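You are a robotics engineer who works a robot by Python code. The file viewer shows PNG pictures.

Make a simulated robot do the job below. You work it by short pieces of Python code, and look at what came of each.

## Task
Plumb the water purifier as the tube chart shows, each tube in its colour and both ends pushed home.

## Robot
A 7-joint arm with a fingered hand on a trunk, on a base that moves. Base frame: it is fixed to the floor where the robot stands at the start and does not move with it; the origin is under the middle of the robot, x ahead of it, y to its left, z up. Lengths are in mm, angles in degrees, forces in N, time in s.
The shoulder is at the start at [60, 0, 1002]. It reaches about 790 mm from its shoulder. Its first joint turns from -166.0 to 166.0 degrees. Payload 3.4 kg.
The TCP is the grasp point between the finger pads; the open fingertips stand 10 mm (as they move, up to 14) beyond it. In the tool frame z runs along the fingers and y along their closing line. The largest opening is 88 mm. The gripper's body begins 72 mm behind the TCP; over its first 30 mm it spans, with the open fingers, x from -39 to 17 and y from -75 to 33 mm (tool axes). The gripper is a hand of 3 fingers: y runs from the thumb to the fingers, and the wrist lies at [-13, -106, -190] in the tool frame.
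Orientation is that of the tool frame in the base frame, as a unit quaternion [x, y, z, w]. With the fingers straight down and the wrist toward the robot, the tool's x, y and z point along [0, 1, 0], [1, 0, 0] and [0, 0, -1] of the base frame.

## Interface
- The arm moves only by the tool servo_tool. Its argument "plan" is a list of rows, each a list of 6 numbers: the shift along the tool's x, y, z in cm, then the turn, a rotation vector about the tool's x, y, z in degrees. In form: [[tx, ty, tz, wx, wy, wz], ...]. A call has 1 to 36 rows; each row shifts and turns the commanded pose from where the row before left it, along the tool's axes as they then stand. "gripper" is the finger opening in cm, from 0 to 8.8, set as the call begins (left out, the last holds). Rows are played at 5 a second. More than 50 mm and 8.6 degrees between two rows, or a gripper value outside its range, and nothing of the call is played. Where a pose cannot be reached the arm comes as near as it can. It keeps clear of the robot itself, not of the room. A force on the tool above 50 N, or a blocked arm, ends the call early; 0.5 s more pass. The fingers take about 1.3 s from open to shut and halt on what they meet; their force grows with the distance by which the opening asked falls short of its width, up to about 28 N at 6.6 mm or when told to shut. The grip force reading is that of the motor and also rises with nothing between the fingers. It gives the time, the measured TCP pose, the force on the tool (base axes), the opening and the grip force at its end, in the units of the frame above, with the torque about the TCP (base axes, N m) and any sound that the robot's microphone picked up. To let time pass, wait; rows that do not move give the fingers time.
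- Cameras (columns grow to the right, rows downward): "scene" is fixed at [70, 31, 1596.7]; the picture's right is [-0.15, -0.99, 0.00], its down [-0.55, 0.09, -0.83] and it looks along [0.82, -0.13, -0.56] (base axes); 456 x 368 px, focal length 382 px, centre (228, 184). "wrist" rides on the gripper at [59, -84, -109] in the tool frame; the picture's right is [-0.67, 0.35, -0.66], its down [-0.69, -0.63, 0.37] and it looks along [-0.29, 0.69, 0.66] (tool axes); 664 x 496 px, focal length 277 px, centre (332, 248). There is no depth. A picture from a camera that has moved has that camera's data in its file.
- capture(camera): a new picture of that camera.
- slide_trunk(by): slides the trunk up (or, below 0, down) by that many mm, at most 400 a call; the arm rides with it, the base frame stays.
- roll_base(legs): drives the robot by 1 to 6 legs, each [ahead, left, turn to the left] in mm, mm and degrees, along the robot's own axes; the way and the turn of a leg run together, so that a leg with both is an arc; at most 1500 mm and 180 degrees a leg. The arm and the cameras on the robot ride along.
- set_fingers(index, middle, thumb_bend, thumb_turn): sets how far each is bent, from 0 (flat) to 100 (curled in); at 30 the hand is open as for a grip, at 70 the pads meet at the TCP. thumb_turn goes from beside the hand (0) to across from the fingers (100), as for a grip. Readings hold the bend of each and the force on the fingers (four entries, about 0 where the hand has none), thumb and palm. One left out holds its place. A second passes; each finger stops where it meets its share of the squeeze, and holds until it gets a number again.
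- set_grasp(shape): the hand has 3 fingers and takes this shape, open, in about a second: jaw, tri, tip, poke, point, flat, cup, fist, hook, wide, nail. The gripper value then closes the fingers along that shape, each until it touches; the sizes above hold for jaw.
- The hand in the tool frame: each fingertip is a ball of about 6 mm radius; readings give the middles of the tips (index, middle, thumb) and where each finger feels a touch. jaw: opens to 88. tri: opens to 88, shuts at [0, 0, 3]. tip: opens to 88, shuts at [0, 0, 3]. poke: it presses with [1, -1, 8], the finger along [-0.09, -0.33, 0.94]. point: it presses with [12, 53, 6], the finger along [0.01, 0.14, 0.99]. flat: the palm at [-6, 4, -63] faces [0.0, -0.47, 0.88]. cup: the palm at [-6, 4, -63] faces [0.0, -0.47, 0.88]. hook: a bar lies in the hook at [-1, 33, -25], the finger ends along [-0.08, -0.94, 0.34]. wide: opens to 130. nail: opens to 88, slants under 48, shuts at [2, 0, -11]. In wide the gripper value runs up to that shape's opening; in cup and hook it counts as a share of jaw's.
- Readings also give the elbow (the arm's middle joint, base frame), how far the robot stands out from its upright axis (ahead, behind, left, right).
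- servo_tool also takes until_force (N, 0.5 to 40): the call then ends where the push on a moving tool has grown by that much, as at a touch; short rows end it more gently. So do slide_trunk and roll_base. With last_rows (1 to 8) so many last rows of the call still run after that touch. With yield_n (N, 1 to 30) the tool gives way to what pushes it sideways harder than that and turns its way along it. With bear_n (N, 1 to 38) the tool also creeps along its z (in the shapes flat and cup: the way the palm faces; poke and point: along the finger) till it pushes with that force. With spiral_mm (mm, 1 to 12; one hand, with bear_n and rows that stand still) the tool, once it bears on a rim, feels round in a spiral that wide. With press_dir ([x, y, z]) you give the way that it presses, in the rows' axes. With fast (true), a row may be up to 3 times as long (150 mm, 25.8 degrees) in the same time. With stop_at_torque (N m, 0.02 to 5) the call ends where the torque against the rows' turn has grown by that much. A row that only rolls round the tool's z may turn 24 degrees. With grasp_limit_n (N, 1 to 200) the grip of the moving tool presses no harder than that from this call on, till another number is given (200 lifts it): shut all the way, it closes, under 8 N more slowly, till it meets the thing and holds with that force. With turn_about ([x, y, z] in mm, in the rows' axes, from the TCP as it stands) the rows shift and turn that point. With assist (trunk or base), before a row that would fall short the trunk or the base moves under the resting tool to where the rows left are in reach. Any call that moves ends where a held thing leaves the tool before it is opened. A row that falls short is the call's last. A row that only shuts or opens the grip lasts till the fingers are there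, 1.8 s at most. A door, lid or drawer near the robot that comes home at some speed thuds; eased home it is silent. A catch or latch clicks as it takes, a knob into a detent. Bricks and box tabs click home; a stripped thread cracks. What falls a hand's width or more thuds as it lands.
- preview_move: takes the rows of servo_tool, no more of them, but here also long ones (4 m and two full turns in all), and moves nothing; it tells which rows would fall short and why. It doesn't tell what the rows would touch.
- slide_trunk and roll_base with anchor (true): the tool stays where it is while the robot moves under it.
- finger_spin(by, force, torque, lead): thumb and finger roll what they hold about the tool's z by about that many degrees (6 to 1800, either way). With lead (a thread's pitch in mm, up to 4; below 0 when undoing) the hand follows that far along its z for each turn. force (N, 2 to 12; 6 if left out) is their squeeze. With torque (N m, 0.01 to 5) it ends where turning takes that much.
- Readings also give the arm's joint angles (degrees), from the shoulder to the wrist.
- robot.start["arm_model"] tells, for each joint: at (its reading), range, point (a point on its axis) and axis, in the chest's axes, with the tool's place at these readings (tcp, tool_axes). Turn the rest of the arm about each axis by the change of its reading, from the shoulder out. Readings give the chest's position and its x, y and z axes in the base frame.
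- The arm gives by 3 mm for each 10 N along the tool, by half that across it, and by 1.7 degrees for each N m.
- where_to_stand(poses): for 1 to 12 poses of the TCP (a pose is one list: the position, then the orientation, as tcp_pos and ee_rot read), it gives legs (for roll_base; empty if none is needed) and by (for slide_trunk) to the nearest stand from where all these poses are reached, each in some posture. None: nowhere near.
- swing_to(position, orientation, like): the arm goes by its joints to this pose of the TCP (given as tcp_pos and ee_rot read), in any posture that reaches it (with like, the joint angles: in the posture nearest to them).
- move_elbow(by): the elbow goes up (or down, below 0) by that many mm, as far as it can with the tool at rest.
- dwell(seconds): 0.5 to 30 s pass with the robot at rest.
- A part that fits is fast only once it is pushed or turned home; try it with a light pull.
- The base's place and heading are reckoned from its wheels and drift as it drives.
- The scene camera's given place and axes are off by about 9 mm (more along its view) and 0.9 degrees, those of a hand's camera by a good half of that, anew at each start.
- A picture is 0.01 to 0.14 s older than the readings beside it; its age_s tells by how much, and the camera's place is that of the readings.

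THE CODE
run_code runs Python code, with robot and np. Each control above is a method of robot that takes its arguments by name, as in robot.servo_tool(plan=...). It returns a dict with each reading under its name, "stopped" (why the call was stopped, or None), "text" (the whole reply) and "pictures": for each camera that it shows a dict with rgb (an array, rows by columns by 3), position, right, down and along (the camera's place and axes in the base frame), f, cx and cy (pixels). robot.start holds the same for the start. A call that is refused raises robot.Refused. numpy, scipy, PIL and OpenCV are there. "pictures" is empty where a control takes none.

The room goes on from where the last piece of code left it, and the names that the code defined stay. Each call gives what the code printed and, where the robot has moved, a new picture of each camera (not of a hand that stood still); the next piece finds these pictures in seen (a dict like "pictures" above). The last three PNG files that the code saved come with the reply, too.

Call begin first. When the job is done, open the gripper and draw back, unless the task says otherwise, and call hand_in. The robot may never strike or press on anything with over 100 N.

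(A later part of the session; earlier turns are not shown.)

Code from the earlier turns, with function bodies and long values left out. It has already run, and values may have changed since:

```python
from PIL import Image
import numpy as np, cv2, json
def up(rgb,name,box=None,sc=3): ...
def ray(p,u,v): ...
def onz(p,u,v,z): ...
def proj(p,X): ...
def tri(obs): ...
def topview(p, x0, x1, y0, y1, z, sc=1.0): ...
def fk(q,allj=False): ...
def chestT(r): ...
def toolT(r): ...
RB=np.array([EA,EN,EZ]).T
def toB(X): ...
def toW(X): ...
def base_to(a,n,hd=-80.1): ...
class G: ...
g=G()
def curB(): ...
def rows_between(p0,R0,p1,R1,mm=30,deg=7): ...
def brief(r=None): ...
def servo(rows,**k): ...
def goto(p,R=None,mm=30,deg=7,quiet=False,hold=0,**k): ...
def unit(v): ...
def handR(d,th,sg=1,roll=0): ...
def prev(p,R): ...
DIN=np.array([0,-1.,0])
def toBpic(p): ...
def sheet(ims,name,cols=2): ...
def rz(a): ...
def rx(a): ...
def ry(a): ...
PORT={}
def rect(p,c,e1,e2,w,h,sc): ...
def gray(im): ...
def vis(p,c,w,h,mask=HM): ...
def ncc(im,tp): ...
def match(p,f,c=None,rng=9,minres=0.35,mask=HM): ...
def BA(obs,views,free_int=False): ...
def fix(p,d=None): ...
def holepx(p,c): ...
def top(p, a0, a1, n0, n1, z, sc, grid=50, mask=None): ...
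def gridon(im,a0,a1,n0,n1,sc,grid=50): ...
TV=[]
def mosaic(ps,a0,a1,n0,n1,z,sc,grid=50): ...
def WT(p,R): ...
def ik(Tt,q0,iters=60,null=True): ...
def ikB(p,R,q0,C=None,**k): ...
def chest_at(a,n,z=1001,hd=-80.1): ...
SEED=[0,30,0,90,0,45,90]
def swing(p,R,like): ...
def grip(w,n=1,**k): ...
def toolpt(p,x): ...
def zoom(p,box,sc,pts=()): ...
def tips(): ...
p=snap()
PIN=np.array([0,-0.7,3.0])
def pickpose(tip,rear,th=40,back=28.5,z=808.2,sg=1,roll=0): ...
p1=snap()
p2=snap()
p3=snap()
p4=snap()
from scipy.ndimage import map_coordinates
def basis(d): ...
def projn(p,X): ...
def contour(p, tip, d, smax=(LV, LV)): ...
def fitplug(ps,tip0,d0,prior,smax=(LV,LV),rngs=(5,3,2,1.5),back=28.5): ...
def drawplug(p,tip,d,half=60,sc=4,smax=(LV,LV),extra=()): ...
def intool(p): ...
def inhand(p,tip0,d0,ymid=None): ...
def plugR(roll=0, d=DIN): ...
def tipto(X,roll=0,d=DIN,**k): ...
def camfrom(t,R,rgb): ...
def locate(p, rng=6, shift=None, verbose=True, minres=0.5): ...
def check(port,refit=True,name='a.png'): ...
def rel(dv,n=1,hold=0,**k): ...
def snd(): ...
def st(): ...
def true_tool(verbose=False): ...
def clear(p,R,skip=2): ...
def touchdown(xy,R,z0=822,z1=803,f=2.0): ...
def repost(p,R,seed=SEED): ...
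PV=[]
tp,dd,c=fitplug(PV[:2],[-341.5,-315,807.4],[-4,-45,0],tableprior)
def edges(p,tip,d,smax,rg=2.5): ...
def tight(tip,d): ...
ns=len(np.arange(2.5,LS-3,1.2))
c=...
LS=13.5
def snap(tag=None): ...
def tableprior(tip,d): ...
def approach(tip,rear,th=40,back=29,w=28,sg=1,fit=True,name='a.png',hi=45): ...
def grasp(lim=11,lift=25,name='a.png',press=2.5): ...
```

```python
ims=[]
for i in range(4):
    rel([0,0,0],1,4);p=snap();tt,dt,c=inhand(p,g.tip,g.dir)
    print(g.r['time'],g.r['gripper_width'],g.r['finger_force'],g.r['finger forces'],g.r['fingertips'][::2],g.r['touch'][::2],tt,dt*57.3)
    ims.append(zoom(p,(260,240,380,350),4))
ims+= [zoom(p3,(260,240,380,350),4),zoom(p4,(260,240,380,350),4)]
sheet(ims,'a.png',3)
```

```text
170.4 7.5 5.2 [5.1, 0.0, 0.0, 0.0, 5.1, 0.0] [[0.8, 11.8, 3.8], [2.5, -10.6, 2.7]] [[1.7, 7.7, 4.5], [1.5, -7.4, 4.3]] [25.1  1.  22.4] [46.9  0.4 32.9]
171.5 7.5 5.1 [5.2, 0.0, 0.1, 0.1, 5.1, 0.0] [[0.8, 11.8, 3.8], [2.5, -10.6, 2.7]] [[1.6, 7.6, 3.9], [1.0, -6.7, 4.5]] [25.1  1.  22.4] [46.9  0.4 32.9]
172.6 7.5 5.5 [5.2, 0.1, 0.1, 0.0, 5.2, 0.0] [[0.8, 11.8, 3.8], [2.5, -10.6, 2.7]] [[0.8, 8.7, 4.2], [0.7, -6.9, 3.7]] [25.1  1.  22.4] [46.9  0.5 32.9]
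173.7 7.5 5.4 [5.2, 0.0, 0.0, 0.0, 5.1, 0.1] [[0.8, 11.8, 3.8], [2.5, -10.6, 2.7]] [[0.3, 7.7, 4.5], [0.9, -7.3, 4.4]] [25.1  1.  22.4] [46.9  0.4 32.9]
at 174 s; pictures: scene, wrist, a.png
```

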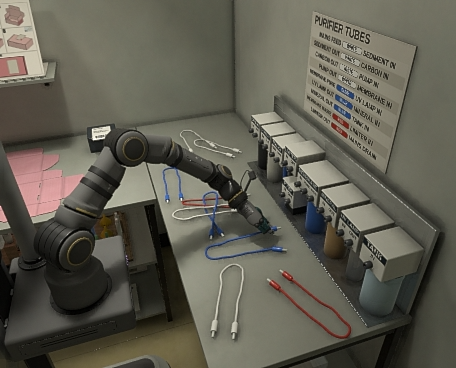

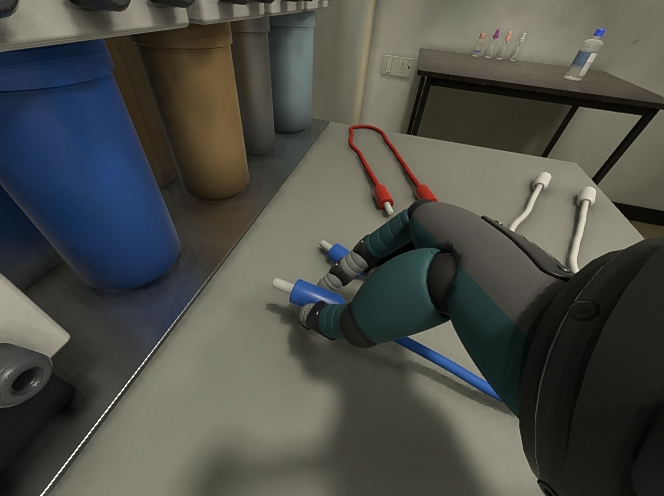

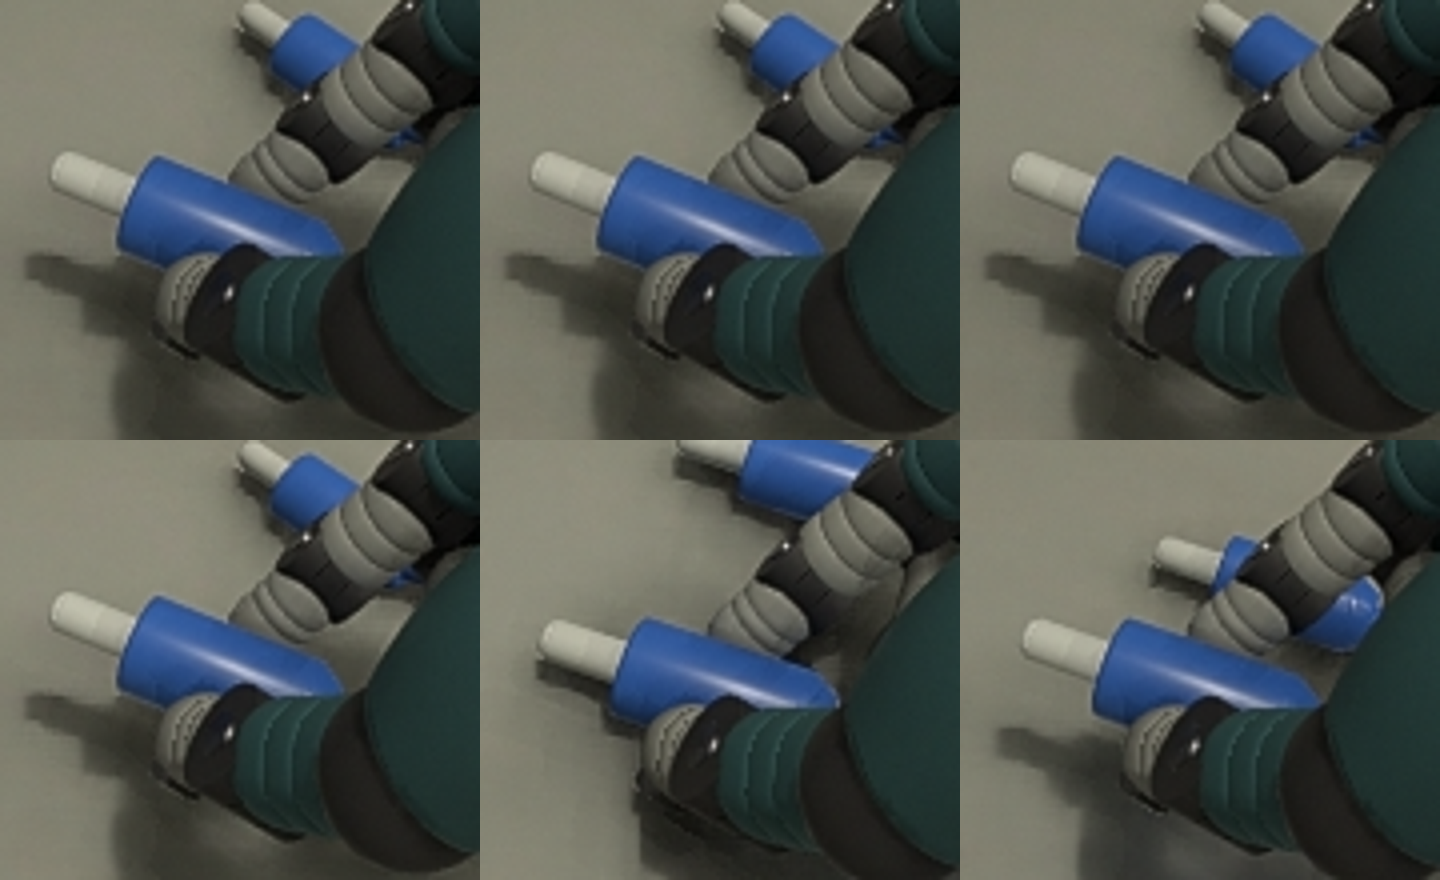

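```python
def touchmid(n=4):
    T=[]
    for i in range(n):
        t=g.r.get('touch')
        if t and t[0] and t[2]: T.append([t[0],t[2]])
        if i<n-1: g.r=robot.dwell(seconds=0.5)
    if not T: return None
    T=np.mean(T,0);g.touch=T;g.mid=T.mean(0);return g.mid
g.bias=np.zeros(3)
def inhand(p,tip0,d0,mid=None):
    mid=(g.mid if mid is None else mid)+g.bias
    def pr(tip,d):
        c=tip+d*((mid-tip)@d)
        return np.concatenate([(c-mid)/0.4,[d[1]*57.3/1.5]])
    best=None
    for da in (0,-7,-14,7):
        Rr=ry(da);t0_=mid+Rr@(tip0-mid)
        o=fitplug([intool(p)],t0_,Rr@d0,pr,smax=(22,8))
        if best is None or o[2]<best[2]: best=o
        if best[2]<5: break
    return best
print(touchmid(6),g.touch)
g.tip,g.dir,c=inhand(g.last,g.tip,g.dir);print(g.tip,g.dir*57.3,c)
P=PORT['Mp']
tipto([P[0],-300,900],mm=15,quiet=True)
tipto(P+[0,45,0],mm=15,quiet=True)
tipto(P+[0,22,0],mm=10,hold=2)
print(touchmid(4),g.touch)
im=check('Mp')
```

```text
[0.8 0.6 4. ] [[ 0.8  8.2  4. ]
 [ 0.8 -7.   3.9]]
[25.2  0.7 22. ] [46.5  0.8 33.5] 7.66217009487761
t 181.3 B [-352.9 -310.8  961.1] F [-0.1 -0.7  0.2] w 9.0 ff 4.9 q [-32.  35. -18.  78. -44.  56. 141.] 
   err [ 0.7  1.3 -1.9] 0.26
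[1.  0.4 4. ] [[ 0.8  7.8  3.9]
 [ 1.1 -7.   4.1]]
inhand [29.2 -0.7 14.4] [54.1 -0.9 19. ] 4.5
locate 10 feat; cost 1.2 shift [-0.9  0.2 -0.7] rot [-0.  -0.1  0. ]
port [-354.6 -367.3  959.2] tip-port [ 2.9 24.2  7.4] dir [  1.9 -54.9  16.2]
at 183 s; pictures: scene, wrist, a.png
```

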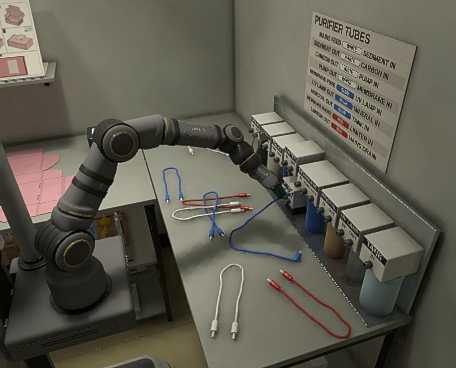

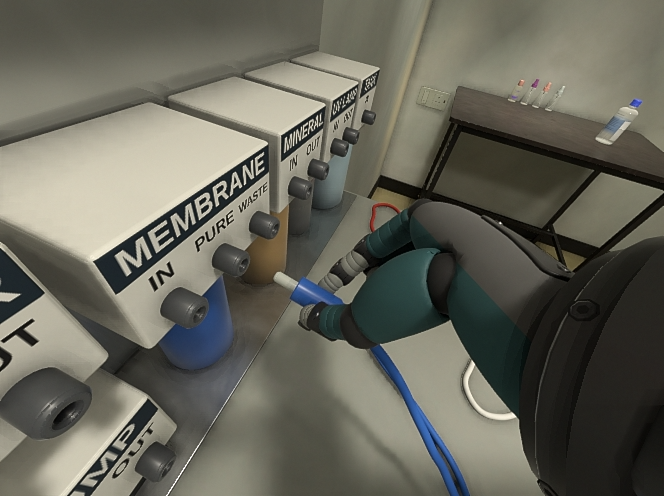

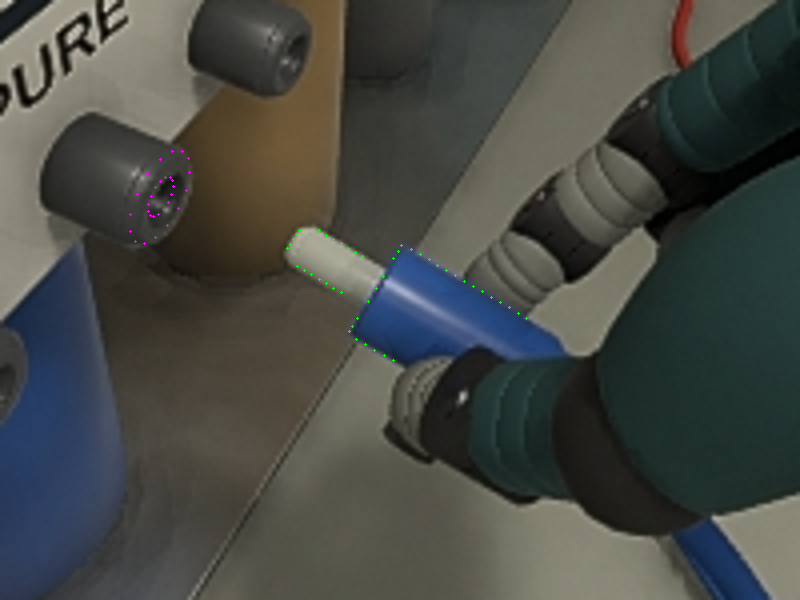

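```python
grip(0,3,grasp_limit_n=12);print(g.r['finger_force'],g.r['finger forces'],g.r['gripper_width'])
R=plugR();pt=g.P-R@g.tip+[0,-14,0];print(clear(pt,R),ikB(pt,R,g.r['joint angles'])[:2])
tipto(g.P+[0,16,0],mm=5,deg=4,hold=2)
print(touchmid(4),g.touch,g.r['finger_force'])
im=check('Mp')
```

```text
5.5 [5.2, 0.0, 0.0, 0.0, 5.3, 0.1] 8.7
(16.2, 2, 19) (array([-22.4,  64.9, -28.4,  22.5, -14.7,  86.4, 108.5]), np.float64(0.0015411404644003032))
t 185.7 B [-355.2 -320.   964.7] F [ 0.6 -0.3 -0.4] w 8.7 ff 5.6 q [-22.  49. -12.  49. -32.  79. 117.] 
   err [-0.4 -1.1  1.7] 0.56
[0.9 0.5 4. ] [[ 0.8  7.9  4.2]
 [ 1.1 -6.8  3.8]] 5.4
inhand [24.4  1.3 20.6] [46.3  0.3 33.7] 13.8
locate 4 feat; cost 0.6 shift [-0.9 -0.   0.7] rot [-0.1 -0.1 -0. ]
port [-354.6 -367.5  960.5] tip-port [-2.6 17.8 -7.3] dir [ -1.4 -54.8 -16.8]
at 189 s; pictures: scene, wrist, a.png
```

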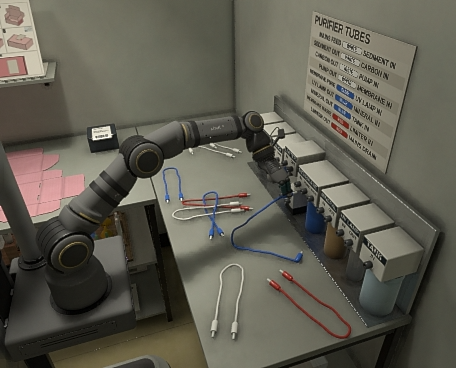

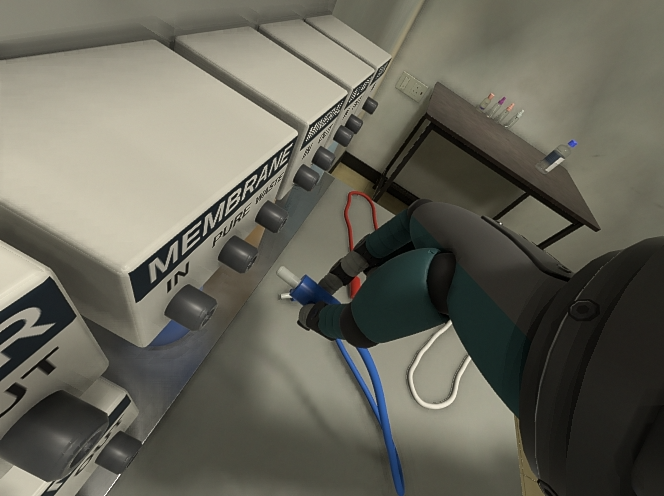

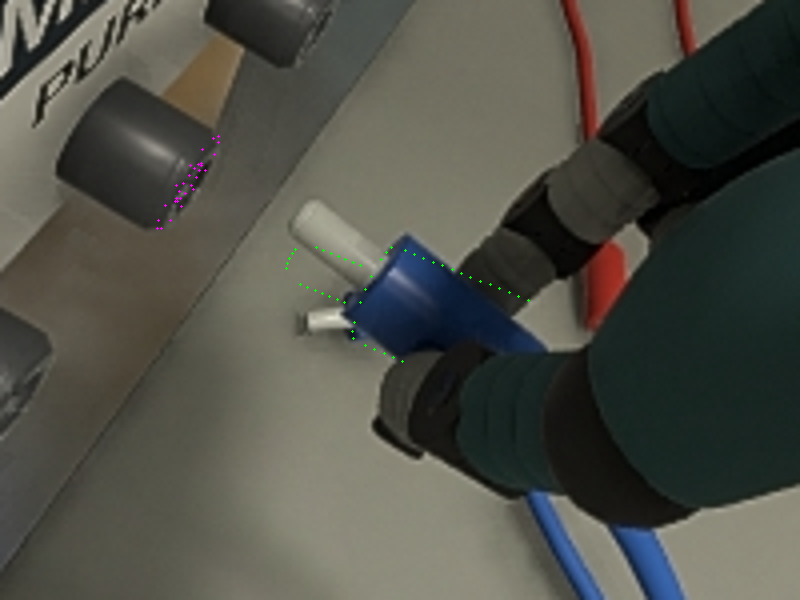

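```python
goto([-350,-280,930],handR(DIN,30),mm=15,quiet=True)
goto([-345,-235,850],handR(DIN,30),mm=15,quiet=True)
goto([-345,-225,822],handR(DIN,25),mm=8,quiet=True)
rel([0,0,-16],12,0,until_force=2);brief()
grip(28,2);rel([0,0,11],2,2)
p=snap()
Image.fromarray(top(p,-400,-300,-290,-190,807.7,6,10)).save('a.png')
```

```text
t 196.4 B [-345.8 -224.5  809.8] F [-0.1 -1.2  2.2] w 8.5 ff 7.2 q [-37.  40. -18.  99. -46.  47. 155.] STOP:stopped in row 11: the force on the tool changed by as much as was asked; the commanded pose now lies on the row's line, as far along as the tool got
at 199 s; pictures: scene, wrist, a.png
```

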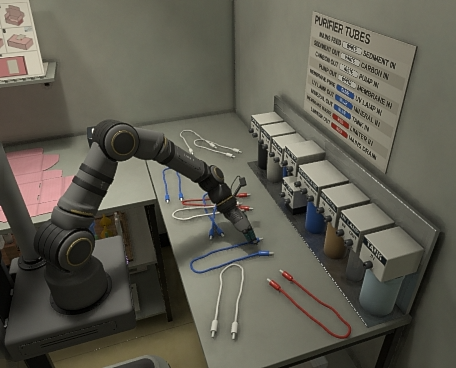

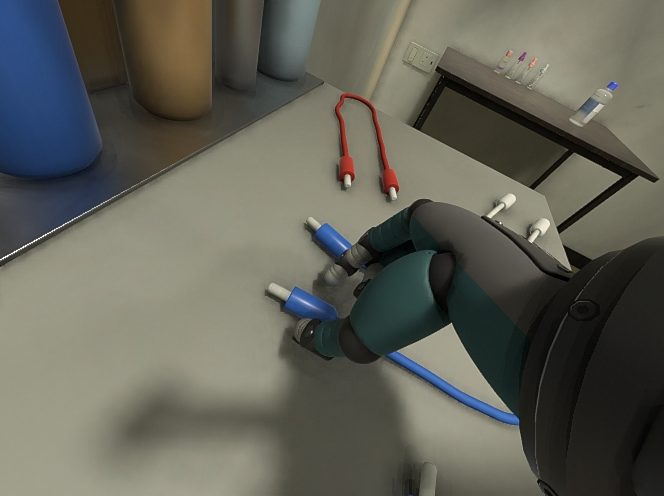

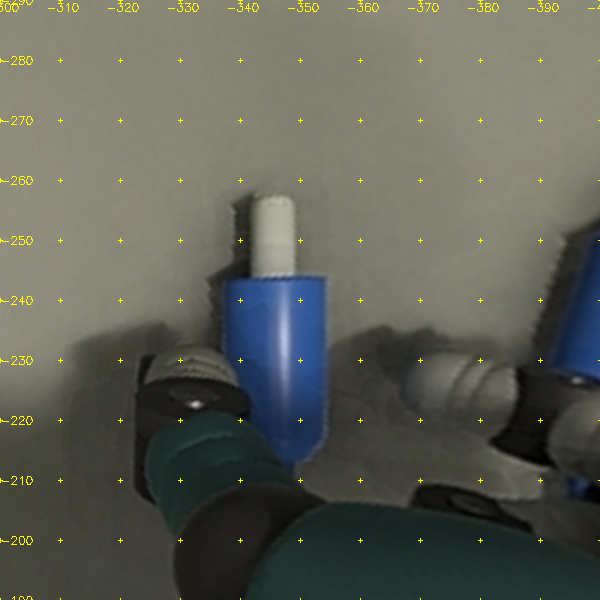

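```python
i1=approach((-345.5,-257.3),(-345.5,-213),th=42,back=31.5,hi=14)
tp,d,th,back,sg=g.pl
pp,Rp=pickpose(tp,tp-d,th,back,sg=sg)
goto(pp+[0,0,5],Rp,mm=4,quiet=True,hold=1)
rel([0,0,-9],9,0,until_force=3);brief()
def fl(): print(g.r['time'],'w',g.r['gripper_width'],'ff',g.r['finger_force'],g.r['fingertips'][::2],g.r.get('touch',[0,0,0])[::2],'F',np.array(g.r['force'])@RB)
grip(0,1,grasp_limit_n=200);fl()
for i in range(3): rel([0,0,0],1);fl()
for i in range(3): rel([0,0,6],1);fl()
for i in range(3): rel([0,0,0],1);fl()
p=snap();Image.fromarray(zoom(p,(240,220,400,360),4)).save('a.png')
```

```text
clear (23.7, 6, 'table') (37.7, 6, 'table')
t 200.7 B [-346.1 -221.3  820.4] F [ 0.7 -0.1  0.5] w 29.0 ff 0.1 q [-67.  49. -49. 110. -40.  29. 172.] 
fit [-345.3 -256.7  807.7] [  0.1 -57.3   0.1] 1.3
t 204.0 B [-346.7 -226.   808.9] F [-0.3 -0.5  2.8] w 29.1 ff 0.0 q [-73.  58. -57. 110. -21.  24. 160.] STOP:stopped in row 9: the force on the tool changed by as much as was asked; the commanded pose now lies on the row's line, as far along as the tool got
204.8 w 13.0 ff 0.1 [[0.1, 12.2, 4.4], [-0.1, -15.0, 3.0]] [[-3.0, 10.7, 8.8], [-2.4, -13.9, 8.3]] F [-0.7  0.2  2.5]
205.7 w 8.2 ff 12.9 [[1.1, 9.4, 3.0], [1.1, -11.6, 1.5]] [[1.7, 6.0, 3.5], [1.3, -9.6, 3.3]] F [-0.2 -0.3 -0.1]
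206.5 w 9.8 ff 12.1 [[0.1, 8.9, 2.9], [0.9, -13.3, 1.6]] [[1.3, 5.2, 3.3], [0.8, -8.8, 3.2]] F [ 0.3 -0.2  1.6]
206.8 w 9.8 ff 12.3 [[0.1, 8.9, 2.9], [0.9, -13.3, 1.6]] [[1.2, 5.8, 3.5], [0.0, -9.0, 2.8]] F [-0.7 -0.5  0.7]
207.5 w 9.8 ff 12.5 [[0.1, 8.9, 2.9], [-0.2, -12.6, 2.5]] [[1.2, 6.2, 2.4], [0.1, -8.8, 2.7]] F [-0.3 -0.   0. ]
208.1 w 9.9 ff 12.6 [[1.3, 8.9, 3.6], [-0.2, -12.6, 2.5]] [[1.3, 5.6, 2.9], [0.1, -9.0, 3.5]] F [-0.1 -0.7 -0.5]
208.8 w 10.4 ff 12.4 [[2.2, 9.1, 2.8], [1.3, -12.6, 2.0]] [[2.7, 5.8, 3.0], [1.4, -8.7, 1.8]] F [-0.  -0.1  0.7]
209.6 w 9.9 ff 12.8 [[2.2, 9.1, 2.8], [1.3, -12.6, 2.0]] [[1.8, 6.0, 2.8], [1.5, -8.2, 3.3]] F [ 0.2  0.2 -0.1]
209.9 w 9.7 ff 12.7 [[2.2, 9.1, 2.8], [1.3, -12.6, 2.0]] [[2.2, 6.3, 3.5], [1.4, -8.6, 3.5]] F [-0.1  0.5  0.4]
210.2 w 9.7 ff 12.6 [[2.2, 9.1, 2.8], [1.3, -12.6, 2.0]] [[2.5, 5.9, 3.0], [1.4, -9.0, 2.8]] F [ 0.1 -0.   0.6]
at 210 s; pictures: scene, wrist, a.png
```

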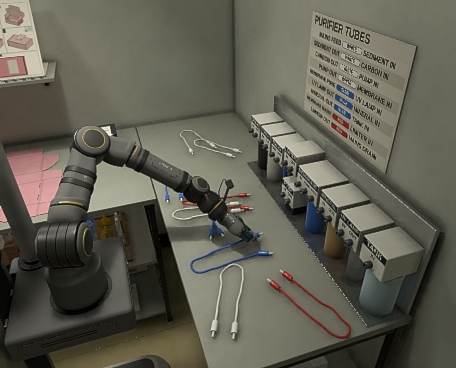

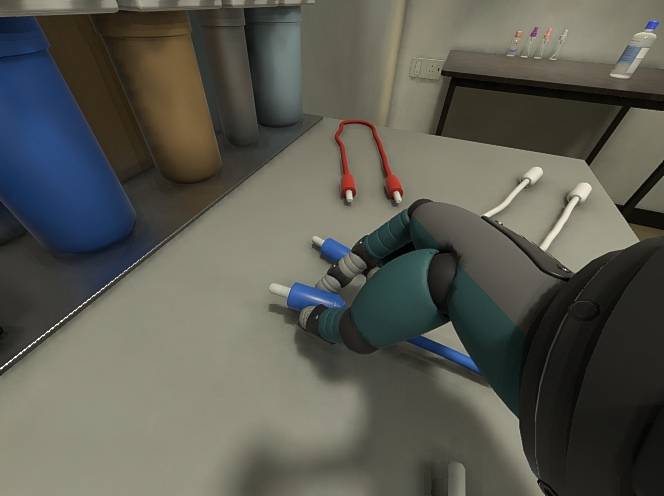

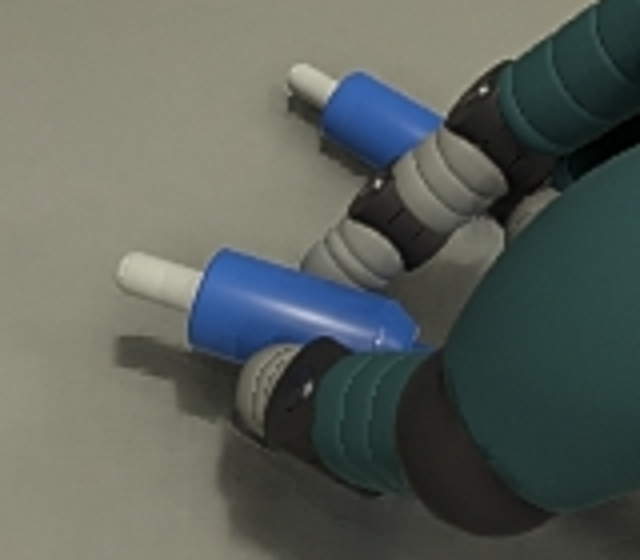

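```python
def inhand(p,tip0,d0,mid=None,wide=False):
    mid=(g.mid if mid is None else mid)+g.bias
    def pr(tip,d):
        c=tip+d*((mid-tip)@d)
        return np.concatenate([(c-mid)/0.4,[d[1]*57.3/1.5]])
    best=None;q=intool(p);L=(tip0-mid)@d0;th0=np.degrees(np.arctan2(d0[2],d0[0]))
    for da,dl in [(0,0),(-6,0),(6,0),(-12,0),(0,-3),(0,3),(-18,0),(12,0),(-24,0),(-30,0),(-8,-3),(-36,0)]:
        t_=np.radians(th0+da);d=np.array([np.cos(t_),0,np.sin(t_)])
        tp,d,c=fitplug([q],mid+d*(L+dl),d,pr,smax=(22,8),rngs=(4,2.5,1.5))
        e,gm=edges(q,tp,d,(22,8),rg=1.0);c+=np.sum(1-np.clip(gm/12,0,1))
        if best is None or c<best[2]: best=(tp,d,c)
        if best[2]<6 and not wide: break
    return best
def pitch(d): return round(float(np.degrees(np.arctan2(d[2],d[0]))),1)
touchmid(5);print(g.touch)
t_=np.radians(42);g.dir=np.array([np.cos(t_),0,np.sin(t_)]);g.tip=g.mid+31*g.dir
g.tip,g.dir,c=inhand(g.last,g.tip,g.dir);print(g.tip,g.dir*57.3,c)
P=PORT['Mp']
tipto([P[0],-300,900],mm=15,quiet=True)
tipto(P+[0,45,0],mm=15,quiet=True)
tipto(P+[0,22,0],mm=10,hold=2)
touchmid(4);print(g.touch)
i1=check('Mp')
tipto(g.P+[0,12,0],mm=5,deg=4,hold=2)
i2=check('Mp')
sheet([i1,i2],'a.png')
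```

```text
[[ 2.   5.8  3. ]
 [ 1.4 -9.   3. ]]
[24.6 -2.9 22.9] [43.6 -1.5 37.1] 8.04343664332243
t 217.2 B [-356.4 -311.7  961.6] F [-0.7  0.1 -0.5] w 10.5 ff 12.8 q [-57.  46. -57.  82. -14.  46. 131.] 
   err [-0.4  0.1  0.2] 0.2
[[ 2.2  6.   2.6]
 [ 2.  -9.1  1.8]]
inhand [27.8 -3.3 18.5] [48.8 -2.  29.9] 6.3
locate 8 feat; cost 0.5 shift [-0.4 -0.7  0.5] rot [-0. -0.  0.]
port [-354.2 -368.2  960.3] tip-port [ 0.3 23.3  5.4] dir [  0.4 -56.6   9.2]
t 220.1 B [-357. -323.  962.] F [-0.2 -0.7 -1.2] w 10.1 ff 12.8 q [-46.  50. -50.  67. -10.  59. 120.] 
   err [-0.6 -0.3  0.4] 0.49
inhand [28.  -2.9 18. ] [49.4 -1.3 29. ] 6.4
locate 6 feat; cost 0.7 shift [-1.   0.5 -0.5] rot [ 0. -0.  0.]
port [-354.8 -366.9  959.3] tip-port [-0.3 10.5  1.8] dir [ -0.5 -57.3   0.9]
at 221 s; pictures: scene, wrist, a.png
```

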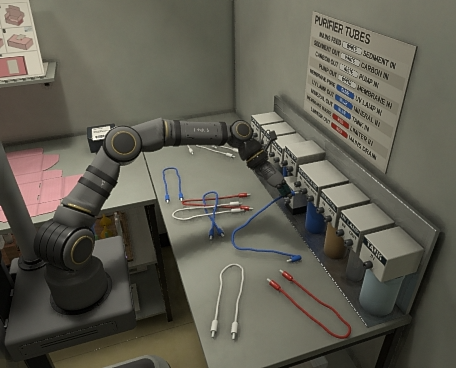

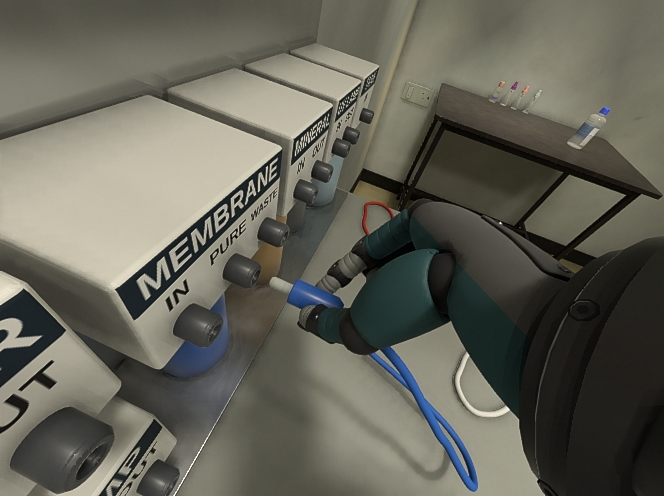

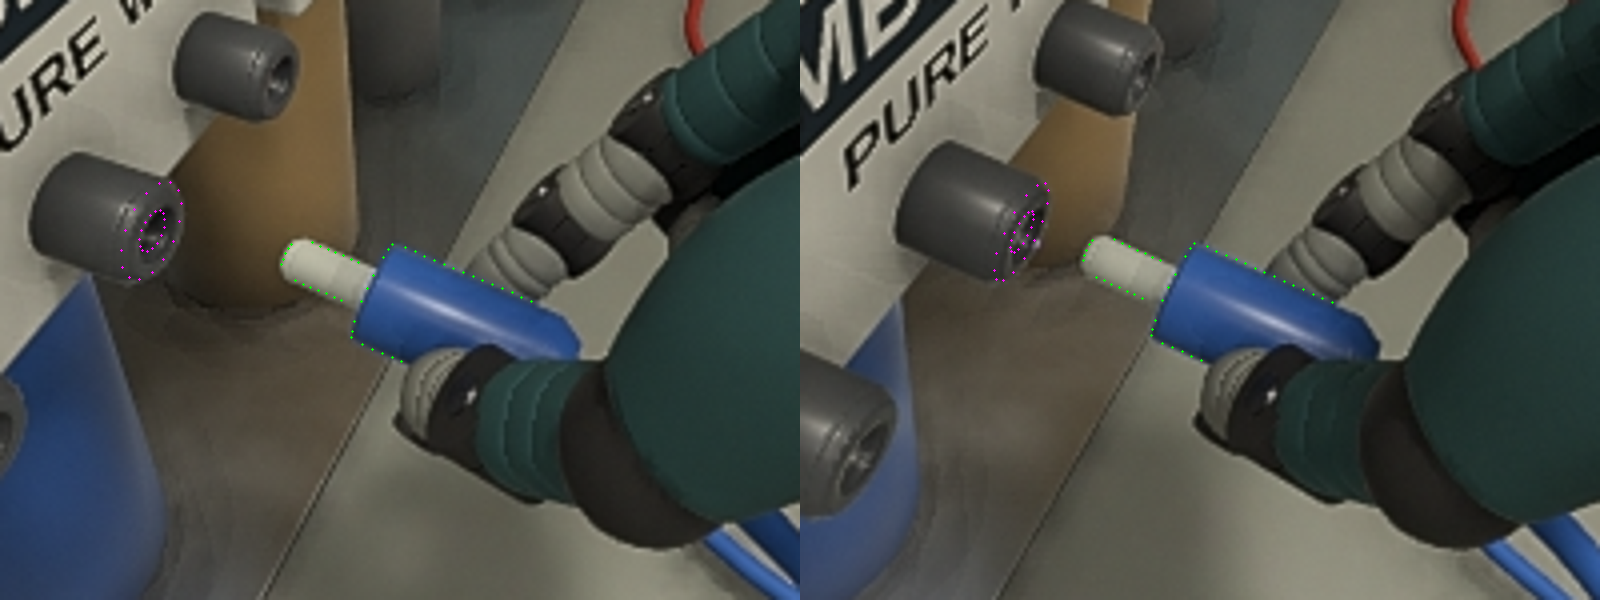

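```python
def check(port,refit=True,name='a.png',half=70,sc=4,quiet=False):
    p=snap();c=0
    if refit: g.tip,g.dir,c=inhand(p,g.tip,g.dir)
    f=locate(p,verbose=False,minres=0.35);P=f(PORT[port]) if f else PORT[port]+g.shift
    t,R=p['tool'];tip=t+R@g.tip;F=np.array(g.r.get('mean force',g.r['force']))@RB
    if not quiet: print('off',tip-P,'dir',(R@g.dir*57.3)[[0,2]],'| hand',g.tip,pitch(g.dir),'c',round(c,1),'| F',F,'ff',g.r['finger_force'],'w',g.r['gripper_width'],snd() or '')
    cc=proj(p,tip-R@g.dir*8);box=(int(cc[0]-half),int(cc[1]-half*0.7),int(cc[0]+half),int(cc[1]+half*0.7));im=zoom(p,box,sc)
    for uv in (projn(p,contour(p,tip,R@g.dir,(22,8))[0])+0.5-box[:2])*sc-0.5: cv2.circle(im,(int(round(uv[0])),int(round(uv[1]))),1,(0,255,0),-1)
    ring=P+np.array([[np.cos(a)*7.6,0,np.sin(a)*7.6] for a in np.linspace(0,6.28,16)]+[[0,0,0]])
    for uv in (projn(p,ring)+0.5-box[:2])*sc-0.5: cv2.circle(im,(int(round(uv[0])),int(round(uv[1]))),1,(255,0,255),-1)
    if name: Image.fromarray(im).save(name)
    g.P=P;g.off=tip-P;g.F=F;g.c=c;return im
ims=[]
rel(np.array([0,4,0])-g.off,3,2);touchmid(4);ims.append(check('Mp'))
rel(np.array([0,2,0])-g.off,2,2);ims.append(check('Mp'))
for i in range(4):
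    rel([0,-1,0],1,2);ims.append(check('Mp'))
    if np.linalg.norm(g.F)>2: break
sheet(ims,'a.png',3)
```

```text
off [0.4 4.3 0.9] dir [-2.   4.7] | hand [29.  -2.2 16.9] 26.8 c 6.5 | F [-0.   0.3 -0.4] ff 12.9 w 9.6 
off [0.4 2.1 0.6] dir [-2.2  6.9] | hand [29.5 -2.1 15.9] 24.6 c 6.8 | F [ 0.1  0.1 -0.6] ff 12.4 w 9.6 
off [-0.1  2.1  2.4] dir [-1.5  9.8] | hand [30.1 -2.1 14.2] 21.6 c 4.3 | F [ 0.  -0.  -0.2] ff 12.4 w 10.5 
off [-0.2  0.6  2.2] dir [-1.9  9.9] | hand [30.1 -2.  14.3] 21.5 c 5.7 | F [-0.2  0.2 -0.1] ff 12.9 w 9.3 
off [-0.5 -0.1  0.6] dir [-3.4  7.9] | hand [29.3 -1.2 15.2] 23.5 c 7.0 | F [-0.2  0.1 -0.4] ff 12.3 w 9.3 
off [-0.8 -0.4 -1.2] dir [-3.5  4. ] | hand [28.  -1.3 16.8] 27.4 c 7.5 | F [-0.1  0.9 -0.4] ff 13.0 w 9.3
at 237 s; pictures: scene, wrist, a.png
```

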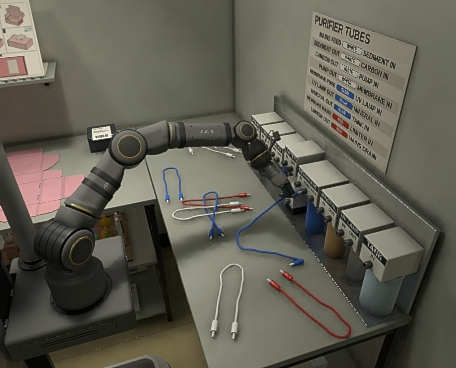

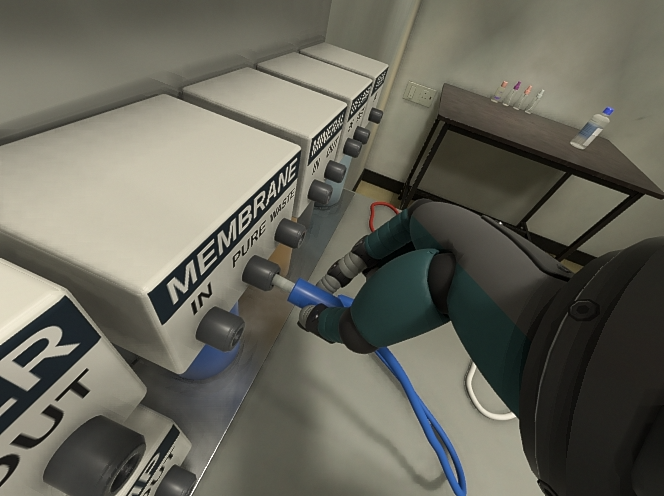

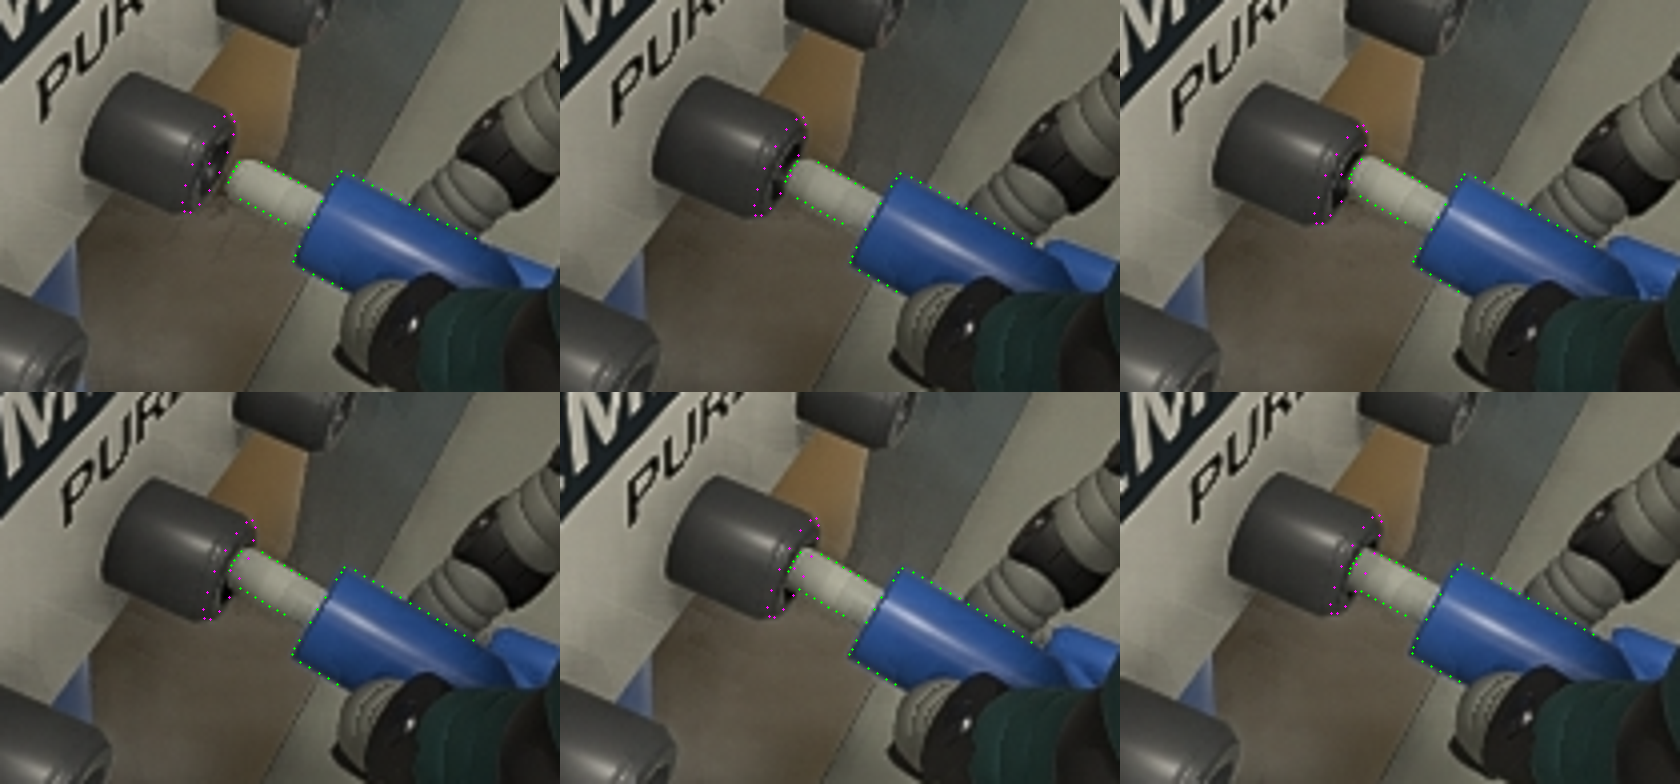

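```python
ims=[]
rel([-0.7,-0.7,1.2],1,1);ims.append(check('Mp'))
for i in range(5):
    rel([0,-1,0],1,2);ims.append(check('Mp'))
    if np.linalg.norm(g.F)>4: break
sheet(ims,'a.png',3)
```

```text
off [-1.7 -1.8 -2.3] dir [-1.8 -2.5] | hand [26.6 -1.6 19.4] 33.9 c 4.4 | F [-0.5  2.  -1.2] ff 14.0 w 9.3 
off [-0.9 -1.7 -1.3] dir [-3.3  1.9] | hand [27.  -1.4 17.5] 29.5 c 7.4 | F [ 1.2  1.2 -0.4] ff 12.4 w 9.4 
off [-1.7 -1.8 -2.1] dir [-2.8 -1.5] | hand [25.3 -1.3 18.1] 33.1 c 4.5 | F [ 0.8  2.9 -1.1] ff 28.6 w 8.2 
off [-2.1 -2.  -2.9] dir [-3.7 -3.4] | hand [24.7 -0.8 18.8] 34.8 c 5.1 | F [ 0.6  3.5 -0.2] ff 27.9 w 7.5 
off [-1.2 -4.2 -1.5] dir [-2.9 -0.9] | hand [25.9 -1.2 18. ] 32.3 c 6.5 | F [ 0.2  4.3 -1.3] ff 28.5 w 7.5
at 247 s; pictures: scene, wrist, a.png
```

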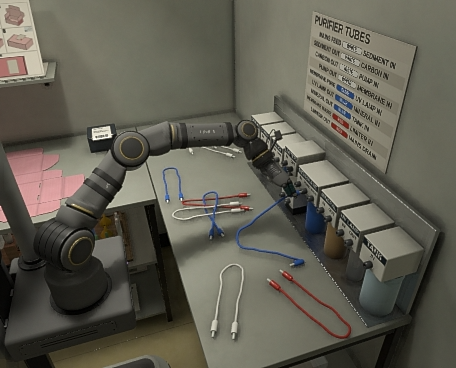

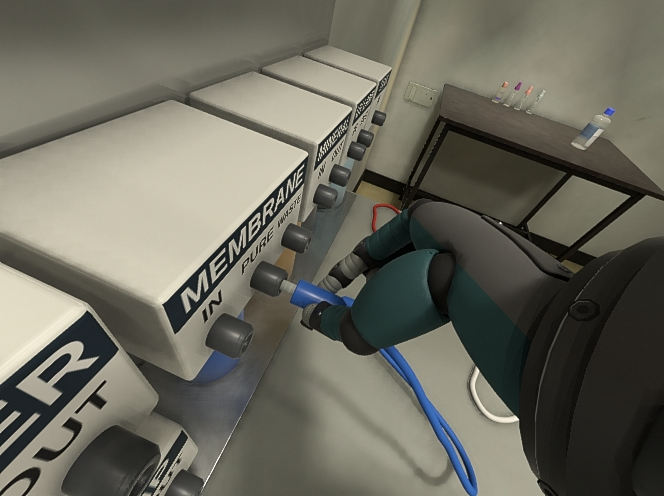

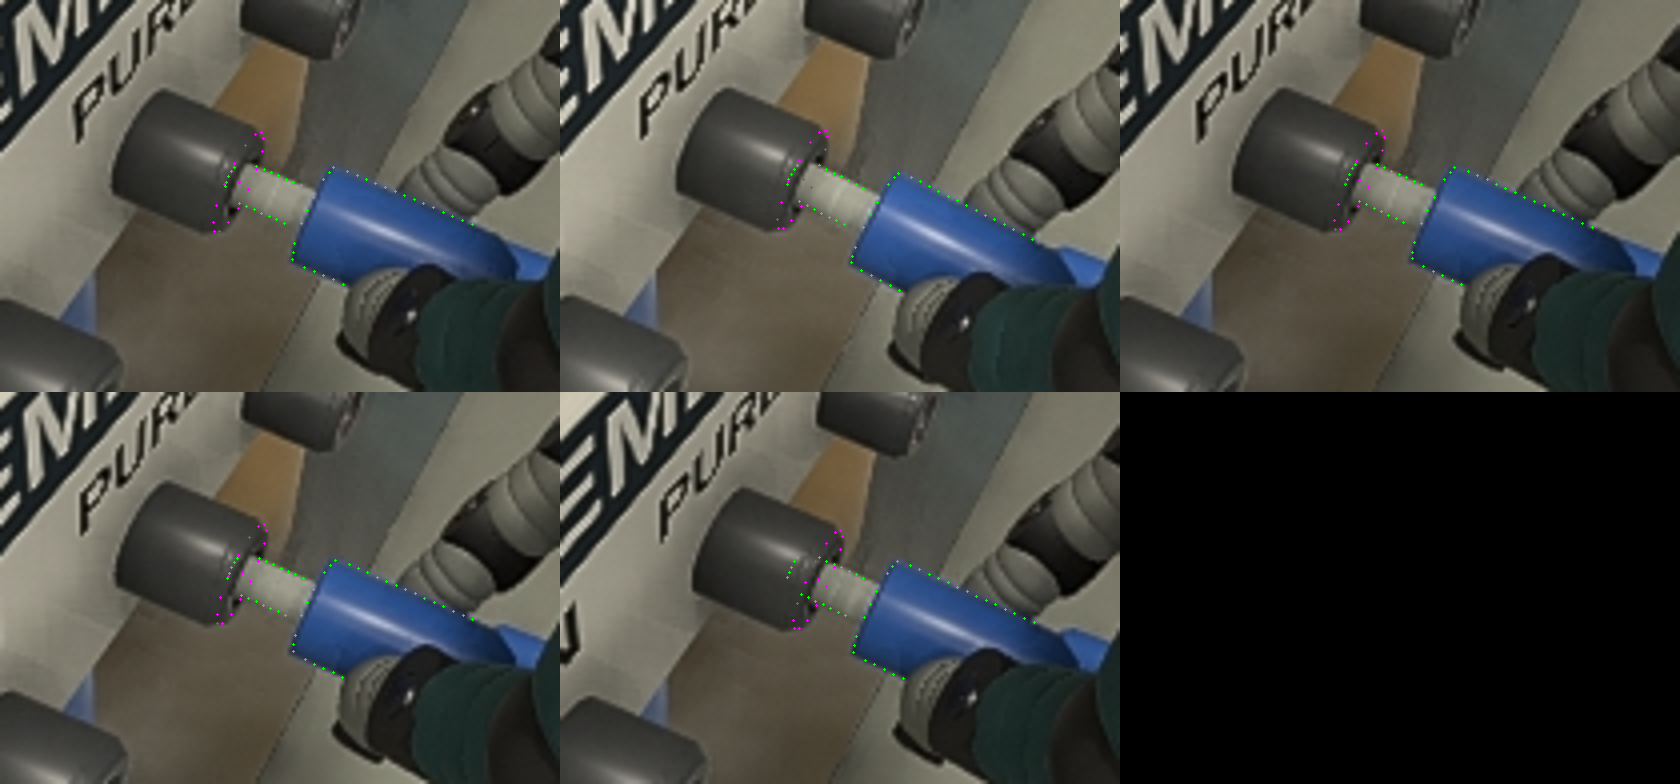

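```python
ims=[]
for i in range(6):
    rel([0,-2,0],2,1);ims.append(check('Mp'))
    if np.linalg.norm(g.F)>16 or g.r['stopped'] or g.c>15: break
sheet(ims,'a.png',3);print(g.r['text'][-600:])
```

```text
off [-1.3 -5.2 -1.8] dir [-2.3 -2.8] | hand [25.2 -1.6 18.7] 34.2 c 8.2 | F [ 2.   4.6 -1.8] ff 28.2 w 7.5 
off [-1.  -5.4 -1.5] dir [-1.5 -2.5] | hand [24.7 -1.9 18.2] 33.9 c 7.5 | F [ 1.2  7.8 -1.4] ff 27.8 w 7.5 
off [-1.1 -5.9 -1.5] dir [-1.2 -3.5] | hand [24.2 -2.2 18.4] 34.8 c 8.8 | F [ 1.  10.   0.1] ff 28.2 w 7.5 
off [-0.7 -7.5 -1.5] dir [-1.5 -3.6] | hand [24.3 -1.9 18.5] 34.9 c 8.6 | F [ 1.8 12.2 -1.2] ff 27.9 w 7.3 
off [ -0.6 -11.3  -1.4] dir [-1.6 -3.1] | hand [24.5 -1.9 18.4] 34.5 c 11.4 | F [ 1.6 10.4 -0.1] ff 28.1 w 7.3 ['heard: snap']
off [ -0.6 -12.1  -1.3] dir [-1.5 -2.6] | hand [24.6 -1.9 18.2] 33.9 c 11.1 | F [ 2.8 12.  -0.7] ff 27.6 w 7.5 
bend: [66.0, 100.0, 64.0, 100.0]
finger forces: [25.5, 0.0, 0.0, 0.0, 27.7, 0.0]
fingertips: [[0.6, 8.7, 3.9], [-6.4, -1.8, -48.9], [1.6, -11.2, 2.0]]
touch: [[0.9, 6.6, 3.1], -, [0.6, -8.3, 1.6]]
joint angles: [-38.8, 55.6, -47.3, 53.7, -7.3, 63.3, 118.1]
elbow: [932.4, 140.5, 1125.7]
joints allow a turn about the tool's z of: [20.0, -200.0]
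trunk travel left (down, up): [-471.0, 119.0]
robot x, y, heading: [765.3, 364.0, -80.1]
stands out: [680.0, 270.0, 279.0, 267.0]
chest position: [769.0, 367.0, 996.5]
chest axes: [[0.1669, -0.986, 0.0016], [0.986, 0.1669, -0.0011], [0.0009, 0.0018, 1.0]]
at 253 s; pictures: scene, wrist, a.png
```

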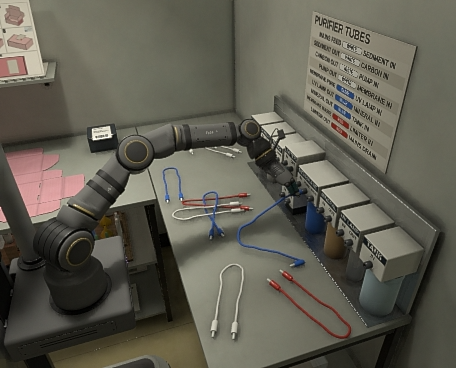

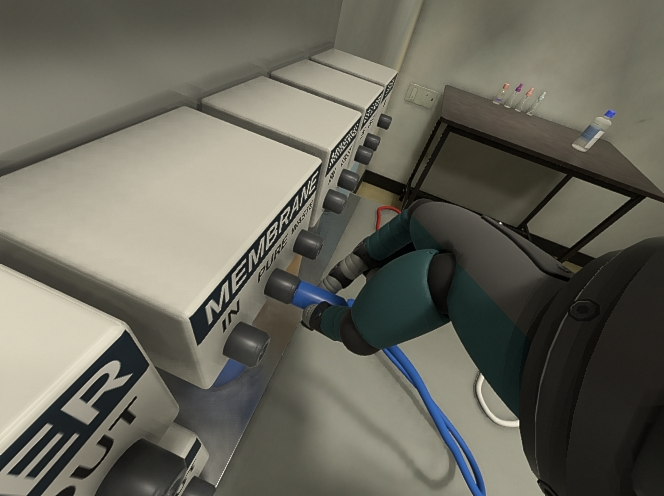

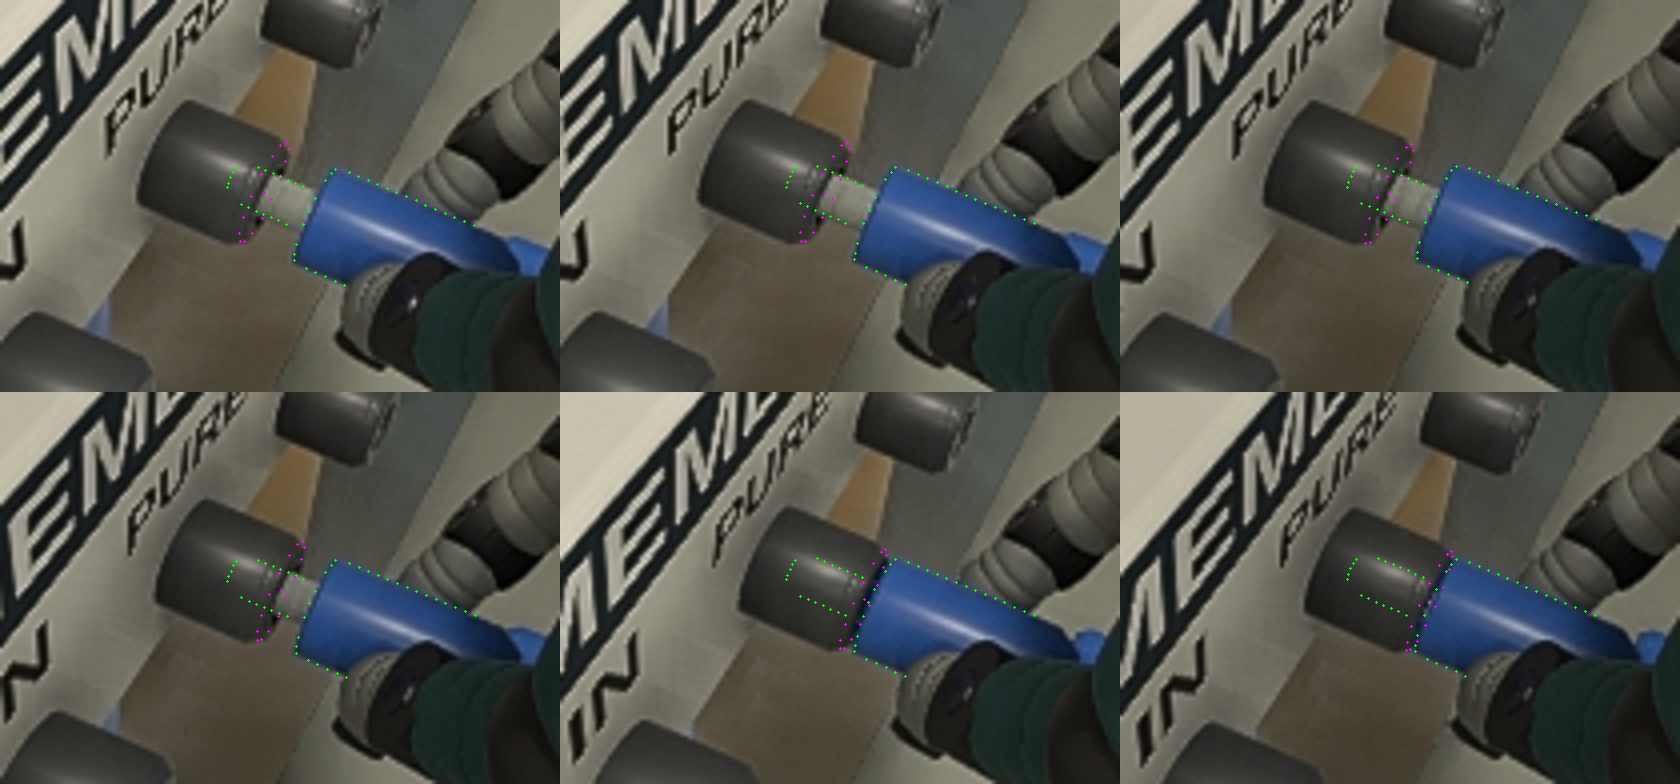

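```python
ims=[]
rel([0,-2,0],2,1);ims.append(check('Mp'))
for i in range(8):
    rel([0,2,0],1,2);ims.append(check('Mp'))
    if g.F[1]<-2.5: break
rel([0,-1.5,0],1,1)
grip(26,2);ims.append(check('Mp',refit=False))
rel([0,18,22],3,1);rel([0,25,30],2,2);brief()
p=snap()
sheet([ims[0],ims[-2],ims[-1]],'a.png',3)
```

```text
off [ -0.5 -11.9  -1.2] dir [-1.4 -3.6] | hand [23.7 -2.1 18.1] 34.8 c 11.3 | F [ 1.8 15.4 -0.6] ff 28.0 w 7.6 
off [ -0.5 -11.9  -1.3] dir [-1.3 -3.5] | hand [24.1 -2.1 18.2] 34.7 c 11.7 | F [ 1.4 12.9 -0. ] ff 28.0 w 7.6 
off [ -0.3 -12.1  -1. ] dir [-1.1 -2.7] | hand [24.7 -2.1 18.4] 34.2 c 11.7 | F [2.3 9.7 0. ] ff 27.5 w 7.7 
off [ -0.2 -12.2  -0.7] dir [-0.9 -1.5] | hand [25.8 -2.1 18.3] 33.0 c 10.9 | F [1.9 5.5 0.2] ff 27.7 w 7.7 
off [ -0.1 -12.3  -0.4] dir [-1.1  0.2] | hand [27.1 -2.1 18.2] 31.3 c 9.7 | F [2.3 0.7 0.7] ff 27.6 w 7.6 
off [ -0.1 -12.4  -0.3] dir [-1.   1.4] | hand [27.9 -2.5 18.2] 30.1 c 11.1 | F [ 1.8 -5.2  0.8] ff 27.8 w 8.0 
off [ -0.4 -12.7   0.5] dir [-1.   1.3] | hand [27.9 -2.5 18.2] 30.1 c 0 | F [ 0.2 -0.4 -0.2] ff 0.0 w 26.2 
t 264.7 B [-357.8 -304.  1012.4] F [-1.3  0.  -0.5] w 26.2 ff 0.0 q [-49.  43. -52.  68. -12.  62. 118.]
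at 265 s; pictures: scene, wrist, a.png
```

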